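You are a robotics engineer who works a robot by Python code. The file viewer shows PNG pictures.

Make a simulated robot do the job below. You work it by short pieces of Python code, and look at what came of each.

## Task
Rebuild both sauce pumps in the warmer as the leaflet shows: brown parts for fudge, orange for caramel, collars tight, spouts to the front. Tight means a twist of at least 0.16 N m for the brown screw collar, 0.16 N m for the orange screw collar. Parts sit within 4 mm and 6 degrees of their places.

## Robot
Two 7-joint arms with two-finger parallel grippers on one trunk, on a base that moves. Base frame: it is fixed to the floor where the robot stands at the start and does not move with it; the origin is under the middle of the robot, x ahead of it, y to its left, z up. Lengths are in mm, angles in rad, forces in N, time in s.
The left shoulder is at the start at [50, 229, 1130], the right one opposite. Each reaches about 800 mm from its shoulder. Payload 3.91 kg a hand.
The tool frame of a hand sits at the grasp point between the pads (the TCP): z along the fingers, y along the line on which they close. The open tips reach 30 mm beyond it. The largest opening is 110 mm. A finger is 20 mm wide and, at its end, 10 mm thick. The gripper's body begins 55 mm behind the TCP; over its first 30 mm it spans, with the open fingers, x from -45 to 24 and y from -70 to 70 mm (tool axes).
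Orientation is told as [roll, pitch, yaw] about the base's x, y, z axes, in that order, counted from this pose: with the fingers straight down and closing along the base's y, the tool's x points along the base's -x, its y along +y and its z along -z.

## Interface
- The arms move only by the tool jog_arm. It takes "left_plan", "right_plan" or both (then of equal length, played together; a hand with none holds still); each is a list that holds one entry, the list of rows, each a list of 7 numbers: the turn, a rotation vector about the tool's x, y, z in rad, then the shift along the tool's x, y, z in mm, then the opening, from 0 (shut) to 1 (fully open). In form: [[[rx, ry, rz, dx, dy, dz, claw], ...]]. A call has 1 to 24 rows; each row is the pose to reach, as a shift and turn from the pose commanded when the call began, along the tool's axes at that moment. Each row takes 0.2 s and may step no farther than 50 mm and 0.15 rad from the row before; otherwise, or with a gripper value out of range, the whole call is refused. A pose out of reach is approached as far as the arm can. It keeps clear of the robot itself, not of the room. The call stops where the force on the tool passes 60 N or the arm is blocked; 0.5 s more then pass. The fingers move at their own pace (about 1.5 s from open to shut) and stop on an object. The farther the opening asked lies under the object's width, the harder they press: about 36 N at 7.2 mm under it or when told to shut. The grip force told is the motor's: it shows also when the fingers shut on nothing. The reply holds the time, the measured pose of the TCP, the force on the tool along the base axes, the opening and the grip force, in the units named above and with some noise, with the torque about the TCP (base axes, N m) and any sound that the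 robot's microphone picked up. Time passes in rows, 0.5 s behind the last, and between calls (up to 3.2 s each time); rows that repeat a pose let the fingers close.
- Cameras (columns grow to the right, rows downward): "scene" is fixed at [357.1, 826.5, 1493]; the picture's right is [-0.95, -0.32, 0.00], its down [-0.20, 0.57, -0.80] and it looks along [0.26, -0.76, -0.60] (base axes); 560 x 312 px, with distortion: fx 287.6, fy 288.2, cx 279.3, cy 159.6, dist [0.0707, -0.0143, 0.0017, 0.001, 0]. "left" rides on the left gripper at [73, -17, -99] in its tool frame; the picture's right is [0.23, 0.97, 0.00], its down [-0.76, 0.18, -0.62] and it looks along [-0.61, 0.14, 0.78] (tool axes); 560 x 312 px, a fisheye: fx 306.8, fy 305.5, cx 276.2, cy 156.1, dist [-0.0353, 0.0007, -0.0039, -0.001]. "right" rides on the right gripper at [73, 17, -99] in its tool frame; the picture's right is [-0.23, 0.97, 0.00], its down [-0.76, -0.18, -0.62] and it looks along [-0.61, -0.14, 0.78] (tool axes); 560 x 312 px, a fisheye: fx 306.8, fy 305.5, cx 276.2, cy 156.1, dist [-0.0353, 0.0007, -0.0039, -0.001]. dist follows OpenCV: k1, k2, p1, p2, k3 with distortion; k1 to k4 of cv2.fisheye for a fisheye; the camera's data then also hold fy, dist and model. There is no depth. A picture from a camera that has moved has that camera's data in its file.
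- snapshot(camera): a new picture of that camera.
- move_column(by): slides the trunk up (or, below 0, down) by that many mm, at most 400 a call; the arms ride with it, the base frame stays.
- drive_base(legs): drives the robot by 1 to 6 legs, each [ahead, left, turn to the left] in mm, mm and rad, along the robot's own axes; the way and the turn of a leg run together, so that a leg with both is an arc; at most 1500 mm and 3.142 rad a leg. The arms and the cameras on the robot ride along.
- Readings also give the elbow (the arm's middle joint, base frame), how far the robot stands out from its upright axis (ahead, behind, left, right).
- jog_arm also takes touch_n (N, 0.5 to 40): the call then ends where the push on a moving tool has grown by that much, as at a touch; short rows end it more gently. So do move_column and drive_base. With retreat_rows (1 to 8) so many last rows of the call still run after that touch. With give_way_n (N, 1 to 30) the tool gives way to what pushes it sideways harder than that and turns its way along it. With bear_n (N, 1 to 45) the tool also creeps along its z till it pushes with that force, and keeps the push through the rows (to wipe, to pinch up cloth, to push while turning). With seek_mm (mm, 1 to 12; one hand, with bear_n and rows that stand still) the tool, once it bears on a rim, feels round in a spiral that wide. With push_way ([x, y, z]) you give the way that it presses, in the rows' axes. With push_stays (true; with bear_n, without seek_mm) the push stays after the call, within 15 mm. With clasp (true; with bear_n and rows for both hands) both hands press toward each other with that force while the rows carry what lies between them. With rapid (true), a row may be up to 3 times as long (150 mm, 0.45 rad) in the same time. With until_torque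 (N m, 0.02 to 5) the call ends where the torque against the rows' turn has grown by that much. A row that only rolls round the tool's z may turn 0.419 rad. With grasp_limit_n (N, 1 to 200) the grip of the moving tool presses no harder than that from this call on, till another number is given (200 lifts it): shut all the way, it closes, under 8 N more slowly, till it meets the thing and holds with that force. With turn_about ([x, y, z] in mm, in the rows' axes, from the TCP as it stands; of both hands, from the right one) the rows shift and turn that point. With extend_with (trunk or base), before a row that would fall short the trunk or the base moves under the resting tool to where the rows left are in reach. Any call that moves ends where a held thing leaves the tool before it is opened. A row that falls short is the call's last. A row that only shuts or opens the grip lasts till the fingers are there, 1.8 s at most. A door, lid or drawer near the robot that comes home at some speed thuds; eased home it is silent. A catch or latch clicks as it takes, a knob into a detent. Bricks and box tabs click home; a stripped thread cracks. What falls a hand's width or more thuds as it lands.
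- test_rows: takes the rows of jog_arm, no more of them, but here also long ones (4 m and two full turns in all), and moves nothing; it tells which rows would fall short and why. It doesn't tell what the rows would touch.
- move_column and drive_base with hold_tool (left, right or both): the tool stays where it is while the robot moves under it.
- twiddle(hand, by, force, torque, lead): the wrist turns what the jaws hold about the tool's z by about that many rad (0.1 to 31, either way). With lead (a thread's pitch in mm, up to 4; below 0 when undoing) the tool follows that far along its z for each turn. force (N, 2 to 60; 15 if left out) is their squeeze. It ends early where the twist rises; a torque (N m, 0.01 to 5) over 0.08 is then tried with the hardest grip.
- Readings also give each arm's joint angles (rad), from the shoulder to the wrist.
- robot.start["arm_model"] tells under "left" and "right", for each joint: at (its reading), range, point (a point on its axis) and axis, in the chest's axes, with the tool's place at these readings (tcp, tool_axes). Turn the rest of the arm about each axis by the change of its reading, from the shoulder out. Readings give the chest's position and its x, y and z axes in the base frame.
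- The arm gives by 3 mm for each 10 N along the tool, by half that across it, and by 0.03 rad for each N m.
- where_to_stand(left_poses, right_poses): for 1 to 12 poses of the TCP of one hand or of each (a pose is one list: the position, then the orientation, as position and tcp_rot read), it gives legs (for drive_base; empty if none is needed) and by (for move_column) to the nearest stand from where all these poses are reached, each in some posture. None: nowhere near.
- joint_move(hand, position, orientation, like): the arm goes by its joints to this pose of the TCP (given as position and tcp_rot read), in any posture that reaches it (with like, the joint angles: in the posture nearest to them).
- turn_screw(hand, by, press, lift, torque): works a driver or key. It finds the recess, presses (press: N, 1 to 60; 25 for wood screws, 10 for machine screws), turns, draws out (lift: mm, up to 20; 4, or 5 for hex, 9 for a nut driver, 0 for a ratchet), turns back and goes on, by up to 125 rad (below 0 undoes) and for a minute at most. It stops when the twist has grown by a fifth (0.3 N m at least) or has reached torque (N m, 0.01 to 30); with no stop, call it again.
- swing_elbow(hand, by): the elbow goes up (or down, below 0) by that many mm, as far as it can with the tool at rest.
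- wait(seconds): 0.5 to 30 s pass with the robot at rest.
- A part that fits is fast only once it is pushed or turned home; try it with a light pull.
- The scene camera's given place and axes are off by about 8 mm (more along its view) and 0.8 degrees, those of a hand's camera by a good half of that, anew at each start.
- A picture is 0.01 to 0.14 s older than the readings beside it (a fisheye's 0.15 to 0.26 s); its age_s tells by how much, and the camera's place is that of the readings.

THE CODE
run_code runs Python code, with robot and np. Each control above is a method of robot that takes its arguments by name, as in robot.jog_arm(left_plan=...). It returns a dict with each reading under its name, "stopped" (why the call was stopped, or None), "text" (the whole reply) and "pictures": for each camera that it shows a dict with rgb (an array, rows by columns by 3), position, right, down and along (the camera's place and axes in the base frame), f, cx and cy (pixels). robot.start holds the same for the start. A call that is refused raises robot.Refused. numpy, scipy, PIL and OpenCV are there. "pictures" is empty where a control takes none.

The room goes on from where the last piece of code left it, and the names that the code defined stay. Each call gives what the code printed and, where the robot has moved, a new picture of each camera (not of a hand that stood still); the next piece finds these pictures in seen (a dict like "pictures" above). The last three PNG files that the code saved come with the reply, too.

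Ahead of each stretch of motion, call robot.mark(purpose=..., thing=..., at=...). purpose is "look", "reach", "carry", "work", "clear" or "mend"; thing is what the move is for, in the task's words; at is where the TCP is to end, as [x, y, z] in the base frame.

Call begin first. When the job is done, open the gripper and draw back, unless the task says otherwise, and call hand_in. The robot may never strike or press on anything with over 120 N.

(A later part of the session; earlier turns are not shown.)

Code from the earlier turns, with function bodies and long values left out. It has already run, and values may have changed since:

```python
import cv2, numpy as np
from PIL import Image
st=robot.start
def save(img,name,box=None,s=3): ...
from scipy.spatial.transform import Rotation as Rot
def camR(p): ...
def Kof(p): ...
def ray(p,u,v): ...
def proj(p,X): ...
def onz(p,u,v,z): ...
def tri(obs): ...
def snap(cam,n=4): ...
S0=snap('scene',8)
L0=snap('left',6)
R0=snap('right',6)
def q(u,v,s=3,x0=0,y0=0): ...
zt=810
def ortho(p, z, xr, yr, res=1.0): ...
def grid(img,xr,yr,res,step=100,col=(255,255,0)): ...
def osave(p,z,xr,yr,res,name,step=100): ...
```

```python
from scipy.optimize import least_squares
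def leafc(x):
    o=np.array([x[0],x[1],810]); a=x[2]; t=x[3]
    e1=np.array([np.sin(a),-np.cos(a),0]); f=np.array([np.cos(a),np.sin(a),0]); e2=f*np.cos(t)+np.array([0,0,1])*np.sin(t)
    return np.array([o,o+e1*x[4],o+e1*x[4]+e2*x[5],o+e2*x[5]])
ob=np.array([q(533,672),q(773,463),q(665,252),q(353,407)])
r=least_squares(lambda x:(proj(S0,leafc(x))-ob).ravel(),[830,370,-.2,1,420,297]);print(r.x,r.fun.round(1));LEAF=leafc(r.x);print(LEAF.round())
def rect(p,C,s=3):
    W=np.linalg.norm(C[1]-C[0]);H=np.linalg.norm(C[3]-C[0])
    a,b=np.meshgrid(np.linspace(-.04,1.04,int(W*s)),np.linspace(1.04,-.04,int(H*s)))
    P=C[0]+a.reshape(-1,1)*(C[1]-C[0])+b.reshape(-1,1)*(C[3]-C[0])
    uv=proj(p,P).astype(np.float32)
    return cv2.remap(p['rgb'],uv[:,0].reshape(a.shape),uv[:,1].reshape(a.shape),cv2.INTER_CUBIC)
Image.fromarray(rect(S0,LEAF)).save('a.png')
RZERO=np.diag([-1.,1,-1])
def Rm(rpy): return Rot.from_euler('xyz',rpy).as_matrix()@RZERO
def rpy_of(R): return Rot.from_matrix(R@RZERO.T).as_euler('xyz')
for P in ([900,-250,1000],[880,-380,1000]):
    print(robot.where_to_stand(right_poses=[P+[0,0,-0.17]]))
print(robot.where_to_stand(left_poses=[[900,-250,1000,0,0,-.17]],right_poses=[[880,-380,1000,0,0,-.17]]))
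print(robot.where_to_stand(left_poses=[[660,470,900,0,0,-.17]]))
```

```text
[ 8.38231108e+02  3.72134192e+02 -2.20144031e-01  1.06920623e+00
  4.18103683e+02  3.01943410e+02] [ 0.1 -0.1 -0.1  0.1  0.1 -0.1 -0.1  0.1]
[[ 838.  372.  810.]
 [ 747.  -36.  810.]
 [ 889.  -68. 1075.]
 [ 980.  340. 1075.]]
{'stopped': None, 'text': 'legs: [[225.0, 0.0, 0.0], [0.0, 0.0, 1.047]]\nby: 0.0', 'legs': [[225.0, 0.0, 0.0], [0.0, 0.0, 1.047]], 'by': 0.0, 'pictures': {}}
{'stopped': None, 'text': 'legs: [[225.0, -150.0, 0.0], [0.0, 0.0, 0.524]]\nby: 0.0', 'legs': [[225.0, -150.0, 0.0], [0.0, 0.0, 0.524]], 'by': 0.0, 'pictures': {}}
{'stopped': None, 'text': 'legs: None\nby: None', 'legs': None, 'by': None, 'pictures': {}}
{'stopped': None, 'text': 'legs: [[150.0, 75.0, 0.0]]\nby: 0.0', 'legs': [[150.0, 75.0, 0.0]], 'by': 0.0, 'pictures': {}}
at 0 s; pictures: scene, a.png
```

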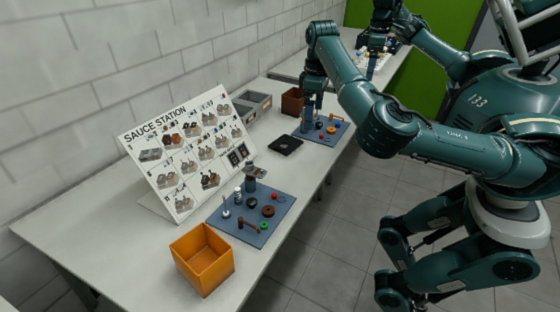

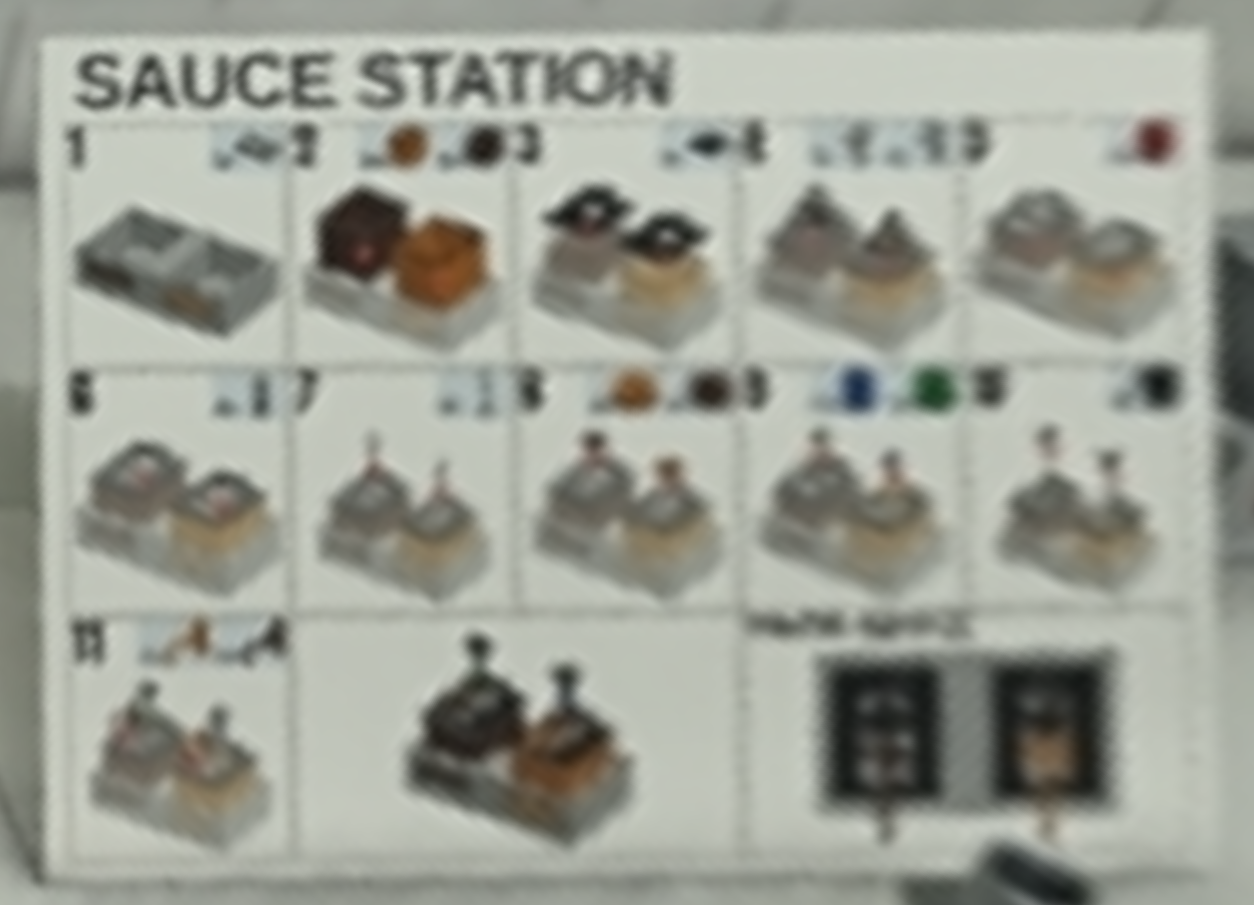

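```python
ST=dict(robot.start)
def upd(r,show=True):
    global LAST
    LAST=r
    for k,v in r.items():
        if k not in('pictures',): ST[k]=v
    if show:
        s='t=%s stop=%s'%(r.get('time'),r.get('stopped'))
        for h in ('left','right'):
            if h+'_position' in r:
                s+='\n %s p=%s rot=%s F=%s M=%s w=%s g=%s'%(h[0],r[h+'_position'],r[h+'_tcp_rot'],r[h+'_wrist_force'],r[h+'_moment'],r[h+'_gripper_width'],r[h+'_gripper_force'])
        known=('time','left_','right_','trunk','robot x','stands','chest')
        ex=[l for l in r['text'].split('\n') if not l.startswith(known)]
        print(s,*ex,sep='\n ')
    return r
def pose(h): return np.array(ST[h+'_position'],float),Rm(ST[h+'_tcp_rot'])
CAMT={}
for h,sg in(('left',-1),('right',1)):
    P,R=pose(h); p=st['pictures'][h]
    CAMT[h]=(R.T@(p['position']-P),R.T@camR(p)); print(h,CAMT[h][0].round(1),CAMT[h][1].round(3))
def vcam(h,P,R):
    p={k:v for k,v in st['pictures'][h].items()}
    p['position']=np.array(P)+R@CAMT[h][0]; C=R@CAMT[h][1]; p['right'],p['down'],p['along']=C.T
    return p
def draw(p,pts,col=(255,0,255),s=3,img=None,closed=True,n=12):
    if img is None: img=cv2.resize(p['rgb'],None,fx=s,fy=s,interpolation=cv2.INTER_CUBIC)
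    pts=np.array(pts,float); m=len(pts)
    Q=np.concatenate([np.linspace(pts[i],pts[(i+1)%m],n) for i in range(m if closed else m-1)])
    uv=(proj(p,Q)+.5)*s-.5
    cv2.polylines(img,[np.round(uv*16).astype(np.int32)],False,col,1,cv2.LINE_AA,4); return img
PL=np.array([670,140,1115.]);RL=Rm([0,-.47,-.2])
im=draw(vcam('left',PL,RL),LEAF,s=2);Image.fromarray(im).save('a.png')
PR=np.array([560,-260,1160.]);RR=Rm([0,-.42,-.1])
v=vcam('right',PR,RR)
im=draw(v,[[835,-450,810],[875,-190,810],[1010,-210,810],[970,-470,810]],s=2)
im=draw(v,[[1052,-818,810],[1190,0,810],[800,0,810],[700,-750,810]],s=2,img=im,col=(0,255,0))
Image.fromarray(im).save('b.png')
```

```text
left [ 74.2 -17.5 -96.6] [[ 0.227 -0.762 -0.606]
 [ 0.974  0.177  0.142]
 [-0.    -0.623  0.783]]
right [ 73.7  18.2 -96.7] [[-0.229 -0.761 -0.607]
 [ 0.973 -0.18  -0.141]
 [-0.002 -0.623  0.782]]
at 0 s; pictures: a.png, b.png
```

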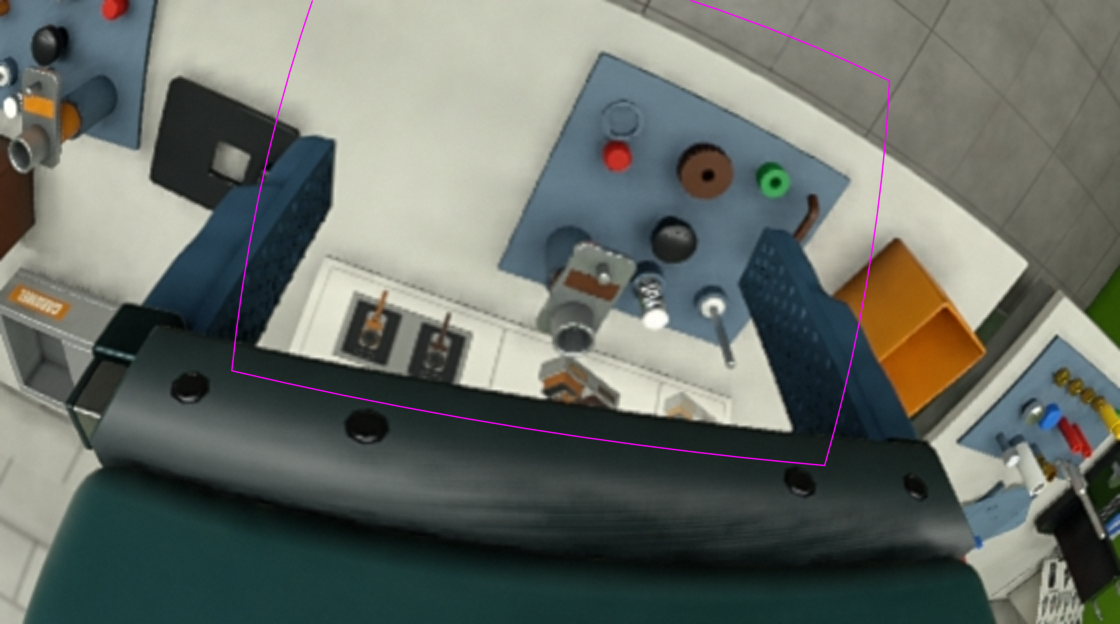

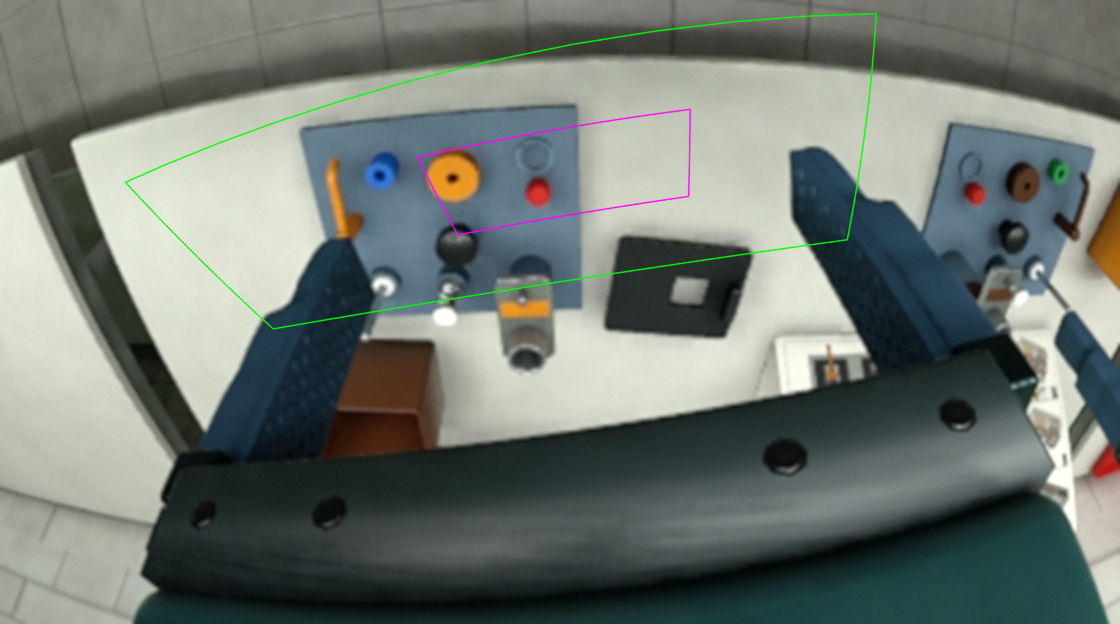

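```python
from scipy.spatial.transform import Slerp
def claw_of(h): return CLAW[h]
CLAW={'left':1.0,'right':1.0}
def dense(h,wps,blend=40):
    """wps: list of (P,R,claw) (None keeps the one before). Dense path with rounded corners."""
    P0,R0=pose(h); Ps=[P0];Rs=[R0];Cs=[CLAW[h]]
    for w in wps:
        w=list(w)+[None]*(3-len(w))
        Ps.append(Ps[-1] if w[0] is None else np.array(w[0],float)); Rs.append(Rs[-1] if w[1] is None else w[1]); Cs.append(Cs[-1] if w[2] is None else w[2])
    n=len(Ps); ln=[max(np.linalg.norm(Ps[i+1]-Ps[i]),Rot.from_matrix(Rs[i].T@Rs[i+1]).magnitude()*333,1e-3) for i in range(n-1)]
    s=np.r_[0,np.cumsum(ln)]; sl=Slerp(s,Rot.from_matrix(Rs)); Ps=np.array(Ps)
    def lin(t): return np.array([np.interp(t,s,Ps[:,k]) for k in range(3)])
    def f(t):
        t=min(max(t,0),s[-1]); P=lin(t)
        for i in range(1,n-1):
            b=min(blend,ln[i-1]/2,ln[i]/2)
            if abs(t-s[i])<b:
                u=(t-s[i]+b)/(2*b); P=(1-u)**2*lin(s[i]-b)+2*u*(1-u)*Ps[i]+u*u*lin(s[i]+b)
        return P,sl(t).as_matrix(),float(np.interp(t,s,Cs))
    return f,s[-1]
def prof(n):
    v=np.minimum(1,np.minimum((np.arange(n)+1)/2.5,(n-np.arange(n))/3.)); return np.cumsum(v)/v.sum()
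def nrows(L,step):
    n=1
    while np.diff(np.r_[0,prof(n)]).max()*L>step: n+=1
    return n
def torows(poses,P0,R0):
    return [[*map(float,Rot.from_matrix(R0.T@R).as_rotvec()),*map(float,R0.T@(P-P0)),float(np.clip(c,0,1))] for P,R,c in poses]
def go(left=None,right=None,step=45,blend=40,test=False,hold=0,show=True,**kw):
    W={h:w for h,w in(('left',left),('right',right)) if w is not None}
    F={h:dense(h,w,blend) for h,w in W.items()}
    n=max(nrows(L,step) for f,L in F.values()); u=list(prof(n))+[1.]*hold
    PS={h:[f(t*L) for t in u] for h,(f,L) in F.items()}
    n=len(u)
    if test:
        k=int(np.ceil(n/24)); 
        r=robot.test_rows(**{h+'_plan':[torows(PS[h][::-1][::k][::-1],*pose(h))] for h in W}); print(n,'rows:',r['text']); return r
    base={h:pose(h) for h in W}
    for i in range(0,n,24):
        r=robot.jog_arm(**{h+'_plan':[torows(PS[h][i:i+24],*base[h])] for h in W},**kw)
        for h in W: CLAW[h]=PS[h][min(i+24,n)-1][2]; base[h]=PS[h][min(i+24,n)-1][:2]
        upd(r,show and (i+24>=n or bool(r['stopped'])))
        if r['stopped']: break
    return r
PL=[670,125,1115];RL=Rm([0,-.43,-.2]);PR=[610,-290,1150];RR=Rm([0,-.25,-.17])
go(left=[(PL,RL)],right=[(PR,RR)],test=True)
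```

```text
8 rows: every row is in reach
at 0 s; pictures: scene
```

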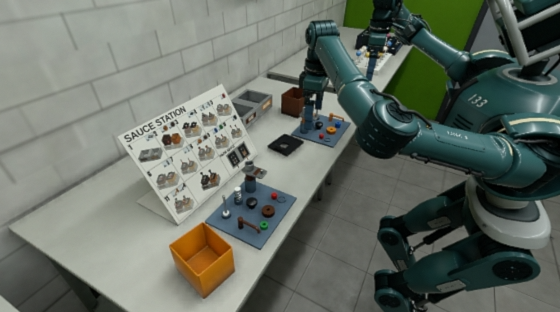

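```python
robot.mark(purpose='look',thing='leaflet and warmer',at=PL)
go(left=[(PL,RL)],right=[(PR,RR)])
L1=snap('left',6);R1=snap('right',6);S1=snap('scene',4)
Image.fromarray(rect(L1,LEAF,3.5)).save('a.png');save(R1['rgb'],'b.png');save(S1['rgb'],'c.png',(200,60,380,190),7)
for h,p in(('left',L1),('right',R1)):
    P,R=pose(h);print(R.T@(p['position']-P))
```

```text
t=2.2 stop=None
 l p=[669.4, 124.5, 1114.4] rot=[0.003, -0.429, -0.203] F=[0.0, -0.4, -0.5] M=[-0.01, -0.01, 0.04] w=110.1 g=0.1
 r p=[610.9, -289.9, 1152.4] rot=[0.002, -0.249, -0.172] F=[-0.3, -0.1, 0.9] M=[0.0, 0.01, 0.05] w=109.9 g=0.1
 left joints allow a turn about the tool's z of: [0.175, -5.76]
 right joints allow a turn about the tool's z of: [5.585, -0.349]
[ 71.07894708 -16.67286472 -97.66191102]
[ 72.33476463  18.4563349  -97.39391936]
at 2 s; pictures: scene, right, left, a.png, b.png, c.png
```

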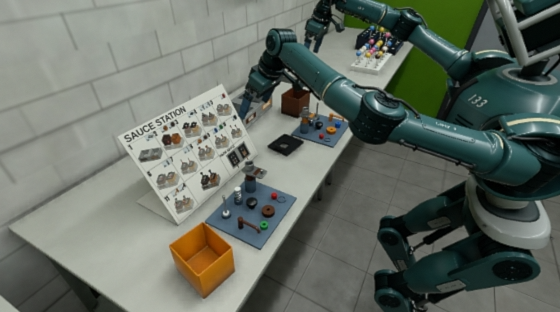

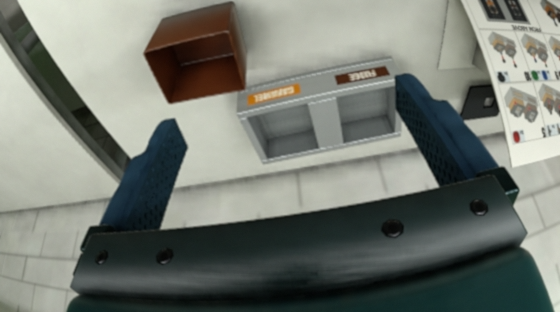

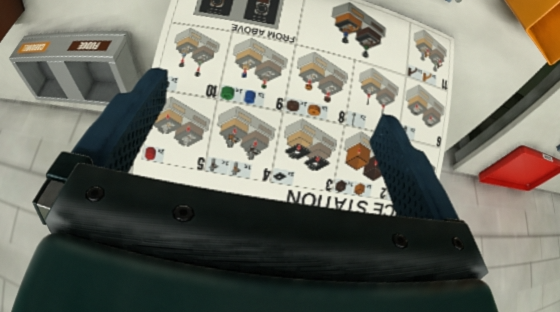

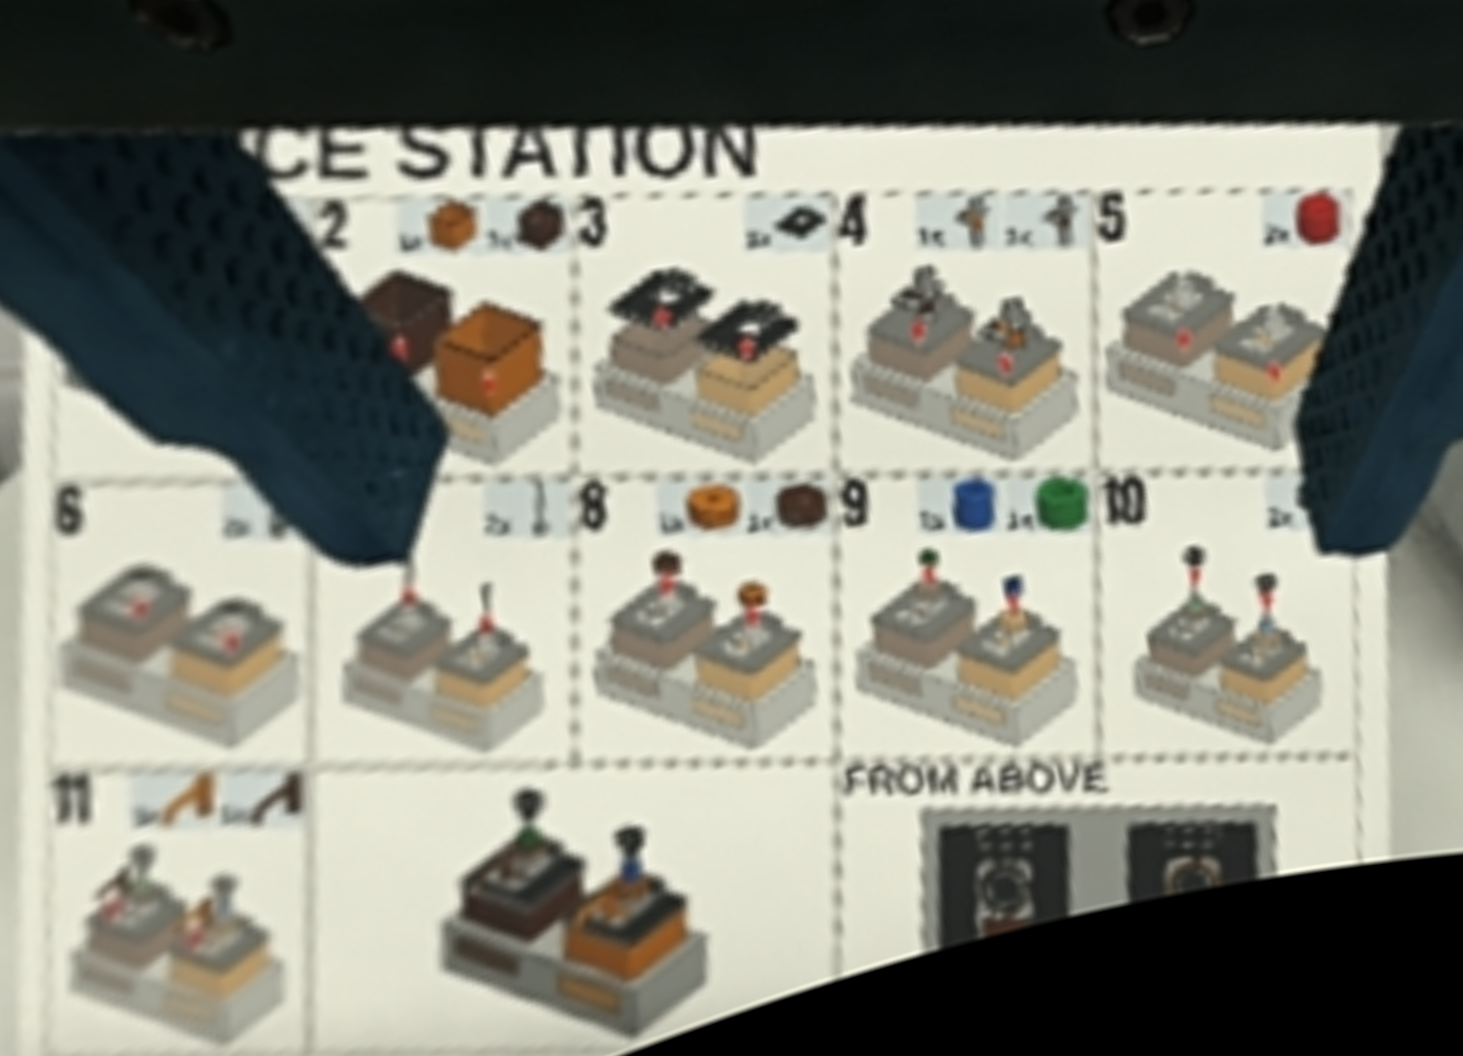

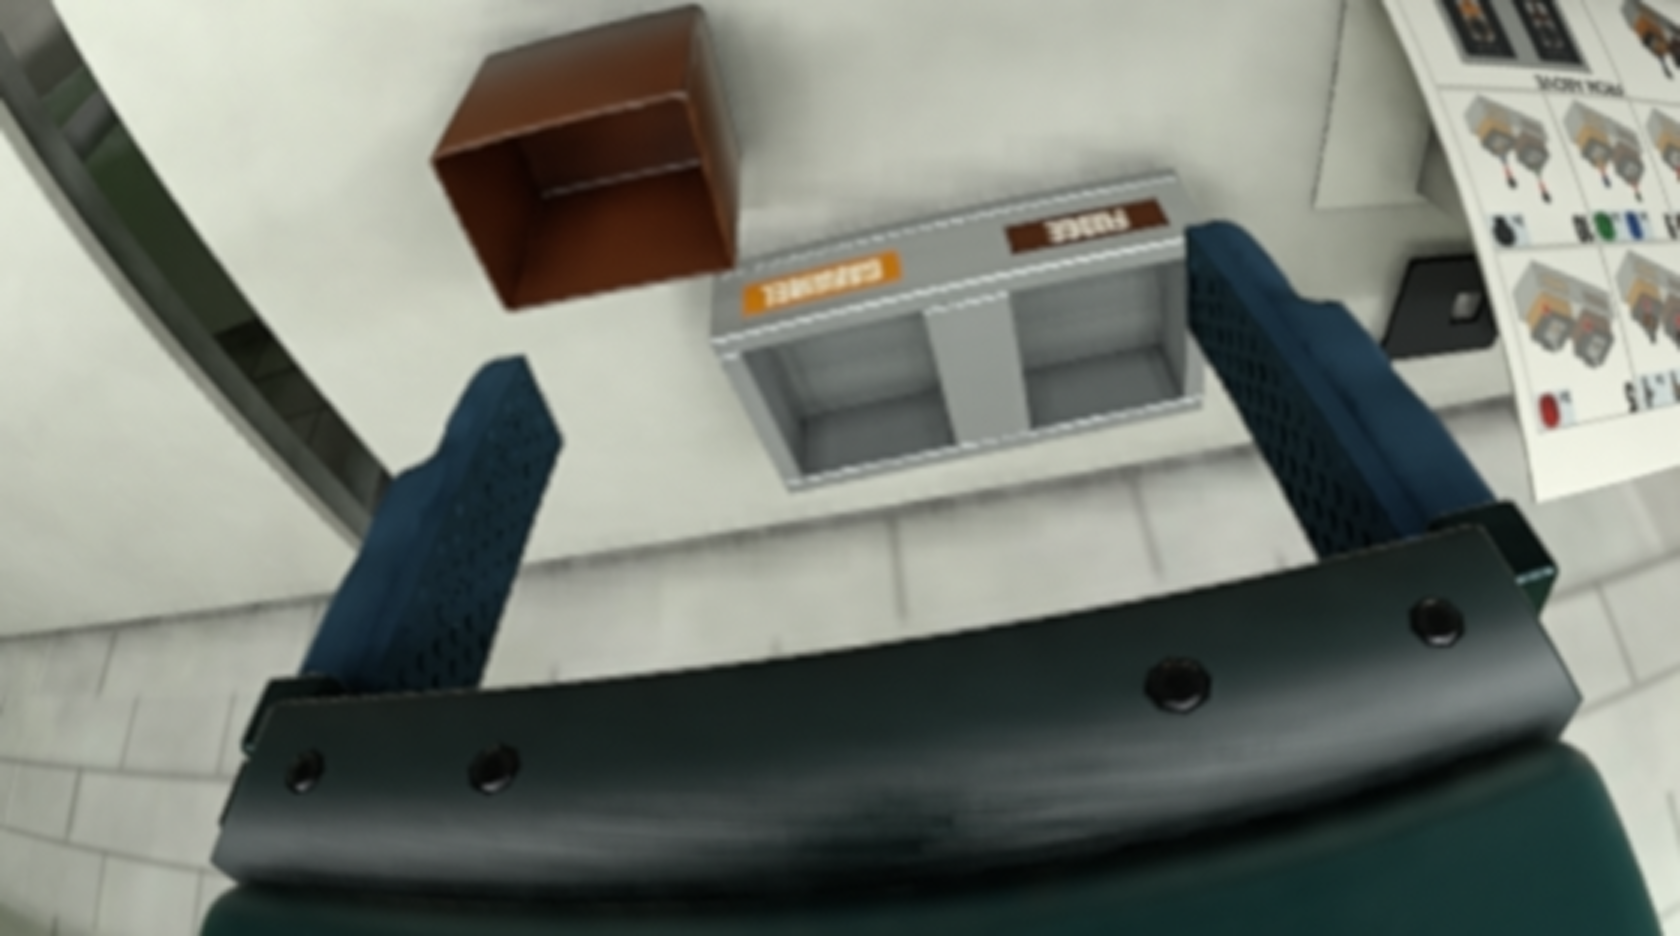

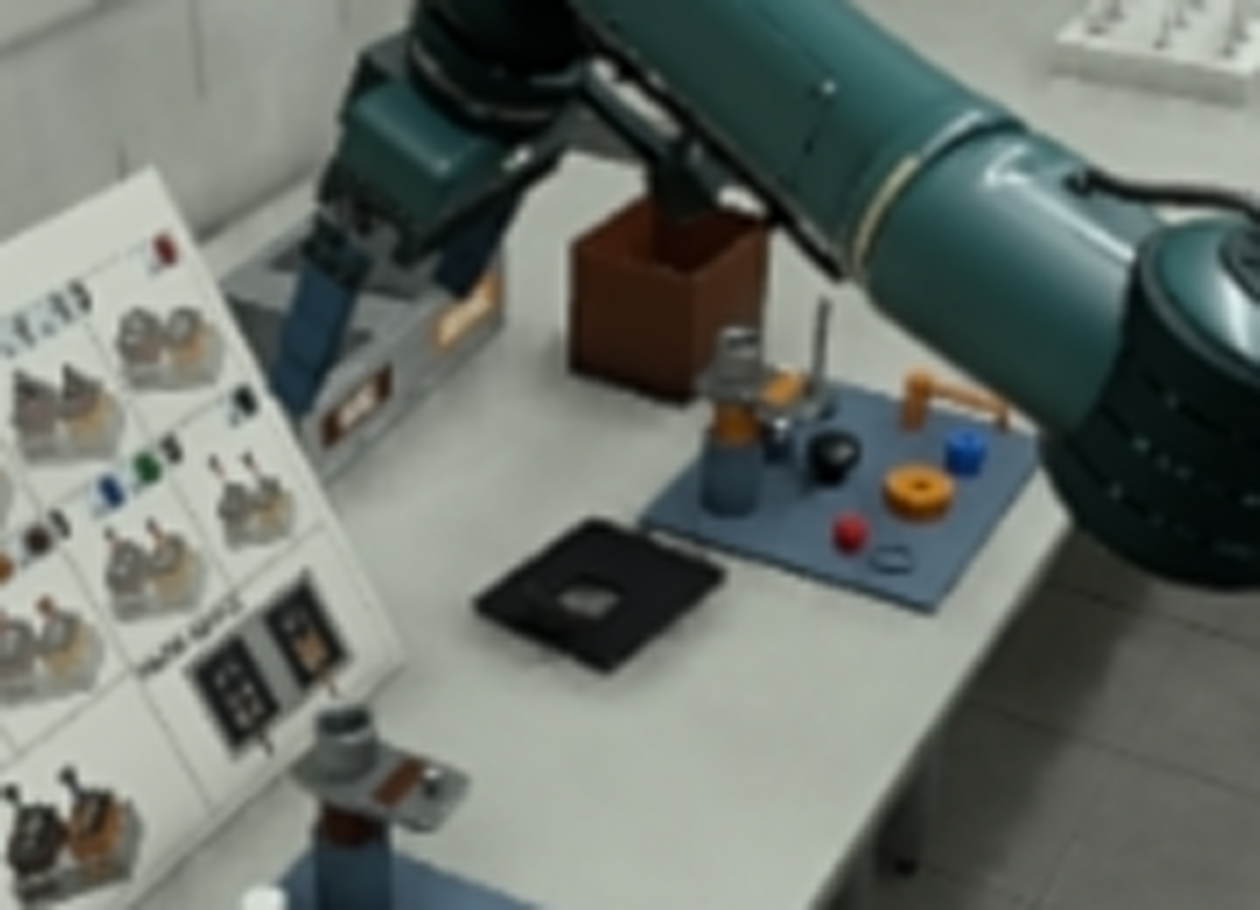

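```python
ps=[robot.snapshot(camera='right') for i in range(8)]
print(ps[0].keys())
print(np.array([p['pictures']['right']['position'] for p in ps]));print(np.array([p['pictures']['right']['along'] for p in ps]))
osave(R1,818,(650,1200),(-600,150),.5,'a.png',50)
save(R1['rgb'],'b.png',(425,40,525,140),10)
Image.fromarray(np.hstack([cv2.resize(L0['rgb'][135:205,155:250][::-1,::-1],None,fx=9,fy=9,interpolation=cv2.INTER_CUBIC),cv2.resize(R0['rgb'][108:178,295:385],None,fx=9,fy=9,interpolation=cv2.INTER_CUBIC)])).save('c.png')
```

```text
dict_keys(['stopped', 'text', 'taken', 'pictures'])
[[ 521.3 -255.8 1229. ]
 [ 521.3 -255.8 1229. ]
 [ 521.3 -255.8 1229. ]
 [ 521.3 -255.8 1229. ]
 [ 521.3 -255.8 1229. ]
 [ 521.3 -255.8 1229. ]
 [ 521.3 -255.8 1229. ]
 [ 521.3 -255.8 1229. ]]
[[ 0.7452 -0.2717 -0.6088]
 [ 0.7452 -0.2717 -0.6088]
 [ 0.7452 -0.2717 -0.6088]
 [ 0.7452 -0.2717 -0.6088]
 [ 0.7452 -0.2717 -0.6088]
 [ 0.7452 -0.2717 -0.6088]
 [ 0.7452 -0.2717 -0.6088]
 [ 0.7452 -0.2717 -0.6088]]
at 2 s; pictures: a.png, b.png, c.png
```

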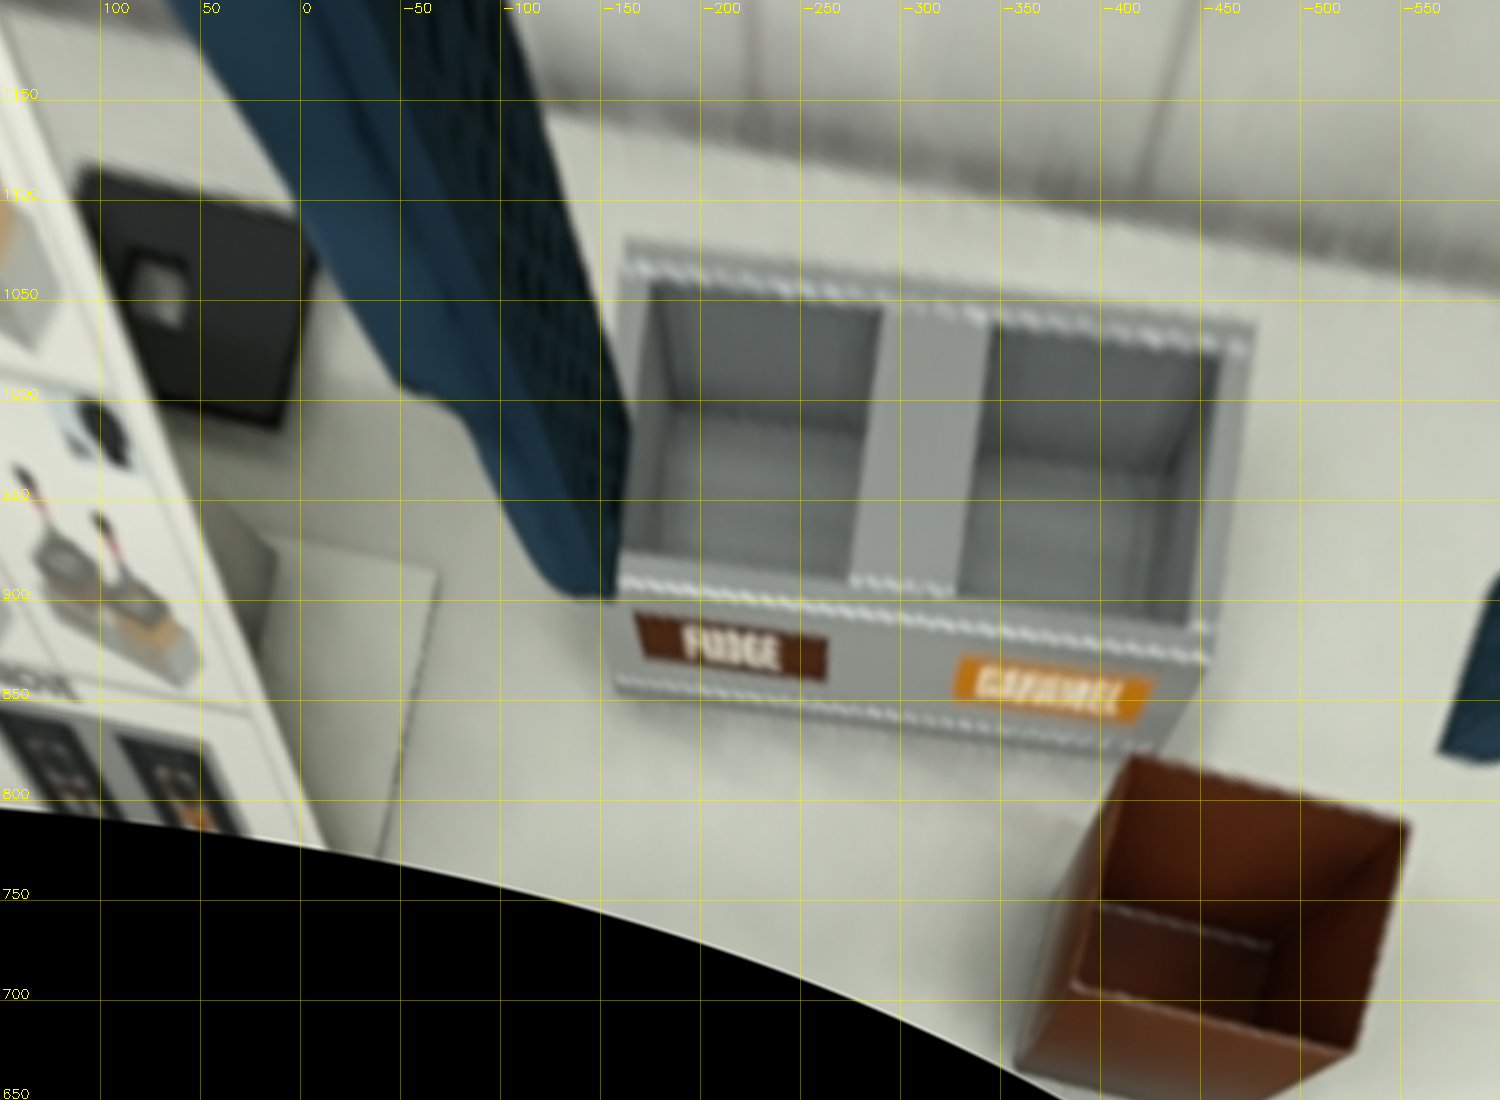

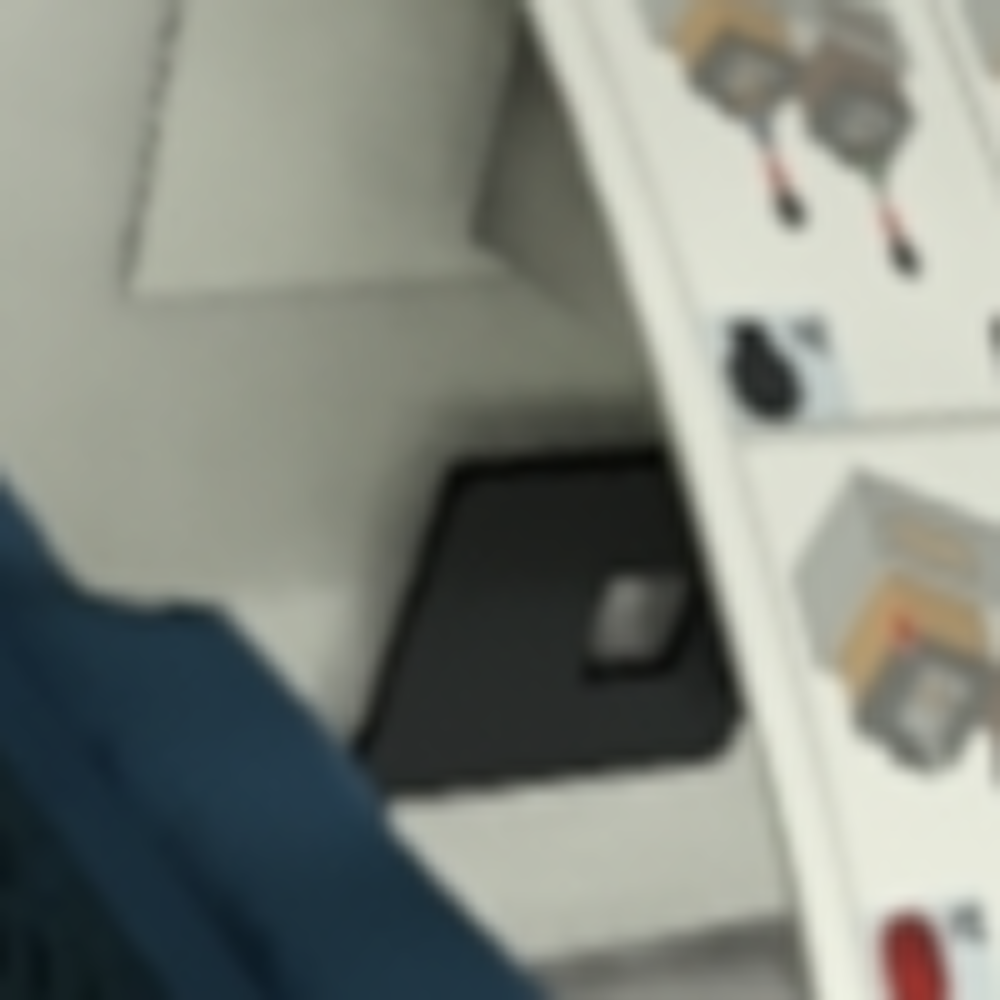

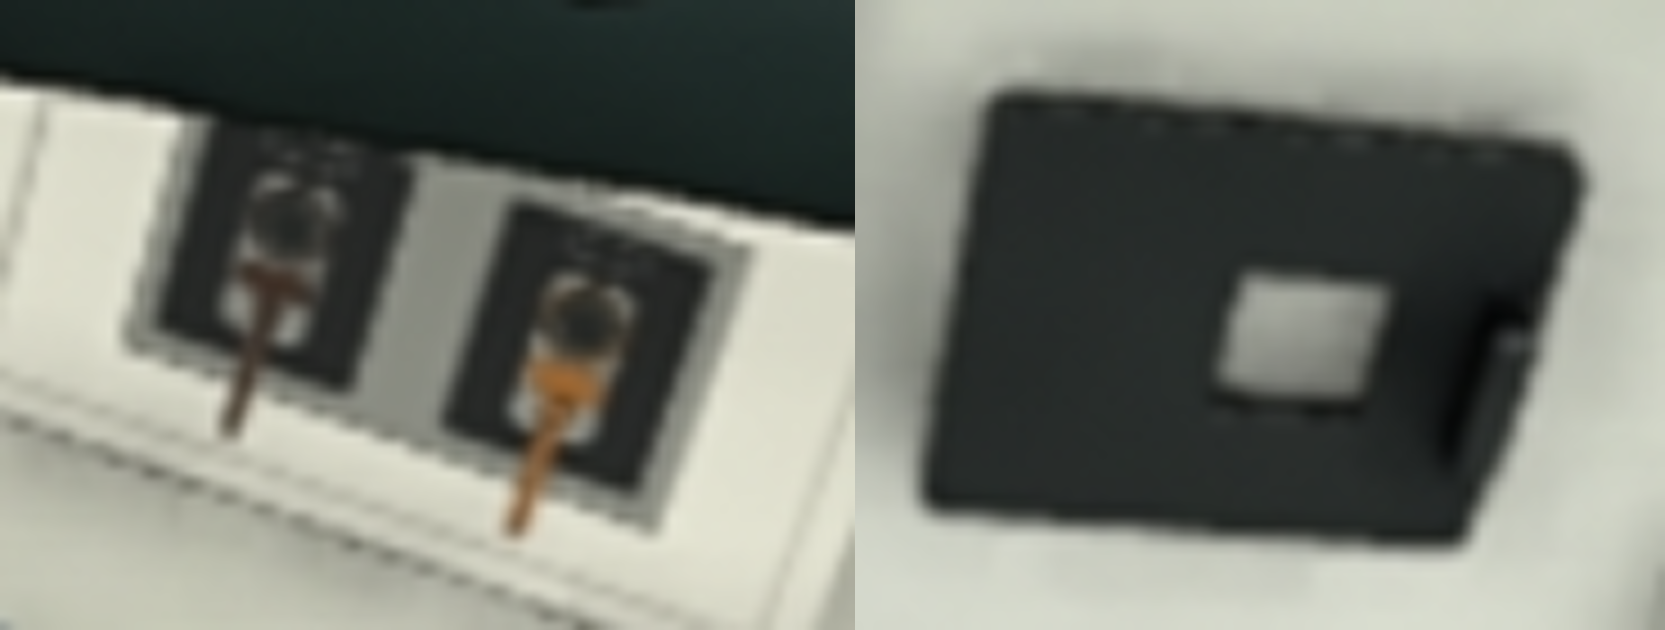

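```python
AM=robot.start['arm_model']
def fk(h,qq,full=False):
    m=AM[h];R=np.eye(3);t=np.zeros(3);pts=[];axs=[]
    for i in range(7):
        a=np.array(m['axis'][i]);a=a/np.linalg.norm(a);p=np.array(m['point'][i])
        pts.append(R@p+t);axs.append(R@a)
        Ri=Rot.from_rotvec(a*(qq[i]-m['at'][i])).as_matrix()
        t=t+R@(p-Ri@p);R=R@Ri
    P=R@np.array(m['tcp'])+t;Rt=R@np.array(m['tool_axes']).T
    return (P,Rt,np.array(pts),np.array(axs)) if full else (P,Rt)
for h in('left','right'):
    P,R=fk(h,ST[h+'_joint angles']);print(P+ST['chest position'],rpy_of(R),ST[h+'_position'],ST[h+'_joint angles'])
print(ST['chest position'],ST['stands out'],ST['trunk travel left (down, up)'])
import time
for name,P in(('lid2',[1055,105,840]),('fudge',[920,-215,1000]),('caramel',[900,-360,1000]),('ojar',[660,470,900])):
  for h in('left','right'):
    for yaw in(-.17,1.4,-1.74,2.97):
        r=robot.where_to_stand(**{h+'_poses':[P+[0,0,yaw]]});print(name,h,yaw,r['legs'],r['by'])
```

```text
[ 669.1273482   124.72640683 1114.63368375] [ 0.00391568 -0.43041752 -0.20397865] [669.4, 124.5, 1114.4] [1.838, 0.264, -1.529, 0.857, -1.618, 1.428, -2.74]
[ 611.85248309 -289.41666676 1151.05107334] [ 0.00227112 -0.24836778 -0.17173418] [610.9, -289.9, 1152.4] [1.976, 0.571, -1.625, 0.969, -1.515, 1.689, -2.58]
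[-0.4, 0.3, 1128.9] [703.0, 295.0, 354.0, 439.0] [-350.0, 153.0]
lid2 left -0.17 [[300.0, 225.0, 0.0], [0.0, 0.0, -1.571]] -200.0
lid2 left 1.4 [[300.0, 225.0, 0.0], [0.0, 0.0, -1.571]] -200.0
lid2 left -1.74 [[300.0, 225.0, 0.0], [0.0, 0.0, -1.571]] -200.0
lid2 left 2.97 [[300.0, 225.0, 0.0], [0.0, 0.0, -1.571]] -200.0
lid2 right -0.17 [[300.0, 225.0, 0.0], [0.0, 0.0, 1.047]] -200.0
lid2 right 1.4 [[300.0, 225.0, 0.0], [0.0, 0.0, 1.047]] -200.0
lid2 right -1.74 [[300.0, 225.0, 0.0], [0.0, 0.0, 1.047]] -200.0
lid2 right 2.97 [[300.0, 225.0, 0.0], [0.0, 0.0, 1.047]] -200.0
fudge left -0.17 [[225.0, -75.0, 0.0], [0.0, 0.0, -1.571]] 0.0
fudge left 1.4 [[225.0, -75.0, 0.0], [0.0, 0.0, -1.571]] 0.0
fudge left -1.74 [[225.0, -75.0, 0.0], [0.0, 0.0, -1.571]] 0.0
fudge left 2.97 [[225.0, -75.0, 0.0], [0.0, 0.0, -1.571]] 0.0
fudge right -0.17 [[225.0, -75.0, 0.0], [0.0, 0.0, 1.047]] 0.0
fudge right 1.4 [[225.0, -75.0, 0.0], [0.0, 0.0, 1.047]] 0.0
fudge right -1.74 [[225.0, -75.0, 0.0], [0.0, 0.0, 1.047]] 0.0
fudge right 2.97 [[225.0, -75.0, 0.0], [0.0, 0.0, 1.047]] 0.0
caramel left -0.17 [[225.0, -150.0, 0.0], [0.0, 0.0, -1.571]] 0.0
caramel left 1.4 [[225.0, -150.0, 0.0], [0.0, 0.0, -1.571]] 0.0
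caramel left -1.74 [[225.0, -150.0, 0.0], [0.0, 0.0, -1.571]] 0.0
caramel left 2.97 [[225.0, -150.0, 0.0], [0.0, 0.0, -1.571]] 0.0
caramel right -0.17 [[225.0, -75.0, 0.0], [0.0, 0.0, 1.047]] 0.0
caramel right 1.4 [[225.0, -75.0, 0.0], [0.0, 0.0, 1.047]] 0.0
caramel right -1.74 [[225.0, -75.0, 0.0], [0.0, 0.0, 1.047]] 0.0
caramel right 2.97 [[225.0, -75.0, 0.0], [0.0, 0.0, 1.047]] 0.0
ojar left -0.17 [[150.0, 75.0, 0.0]] 0.0
ojar left 1.4 [[150.0, 75.0, 0.0]] 0.0
ojar left -1.74 [[150.0, 75.0, 0.0]] 0.0
ojar left 2.97 [[150.0, 75.0, 0.0]] 0.0
ojar right -0.17 [[300.0, 375.0, 0.0]] 0.0
ojar right 1.4 [[300.0, 375.0, 0.0]] 0.0
ojar right -1.74 [[300.0, 375.0, 0.0]] 0.0
ojar right 2.97 [[300.0, 375.0, 0.0]] 0.0
at 2 s; pictures: scene
```

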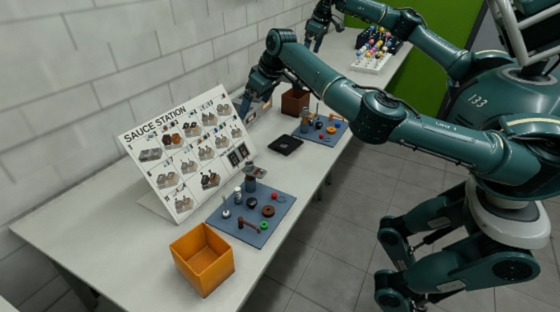

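```python
E=np.array([onz(R0,*q(u,v),810) for u,v in((108,213),(400,130),(700,92),(1000,86),(1300,108),(1600,163))]+[onz(L0,*q(u,v),810) for u,v in((920,5),(1200,140),(1540,397))])
print(E.round());print(np.polyfit(E[:,1],E[:,0],1))
def circ(c,r,n=36): a=np.linspace(0,2*np.pi,n,endpoint=False); return np.array(c)+r*np.stack([np.cos(a),np.sin(a),0*a],1)
im=draw(S0,[[0,0,0],[0,0,1300]],closed=False)
for z,col in((700,(255,0,0)),(810,(255,255,0)),(950,(0,255,255))):
    for r_ in(100,150,200): im=draw(S0,circ([0,0,z],r_),img=im,col=col,n=2)
for z in(300,400,500,600):im=draw(S0,[[0,110,z],[100,110,z],[200,110,z],[300,110,z]],img=im,col=(0,255,0),closed=False)
Image.fromarray(im).save('a.png')
```

```text
[[ 333. -643.  810.]
 [ 371. -404.  810.]
 [ 404. -243.  810.]
 [ 433.  -98.  810.]
 [ 466.   67.  810.]
 [ 514.  320.  810.]
 [ 481.  151.  810.]
 [ 503.  298.  810.]
 [ 569.  627.  810.]]
[1.88240611e-01 4.51133449e+02]
at 2 s; pictures: a.png
```

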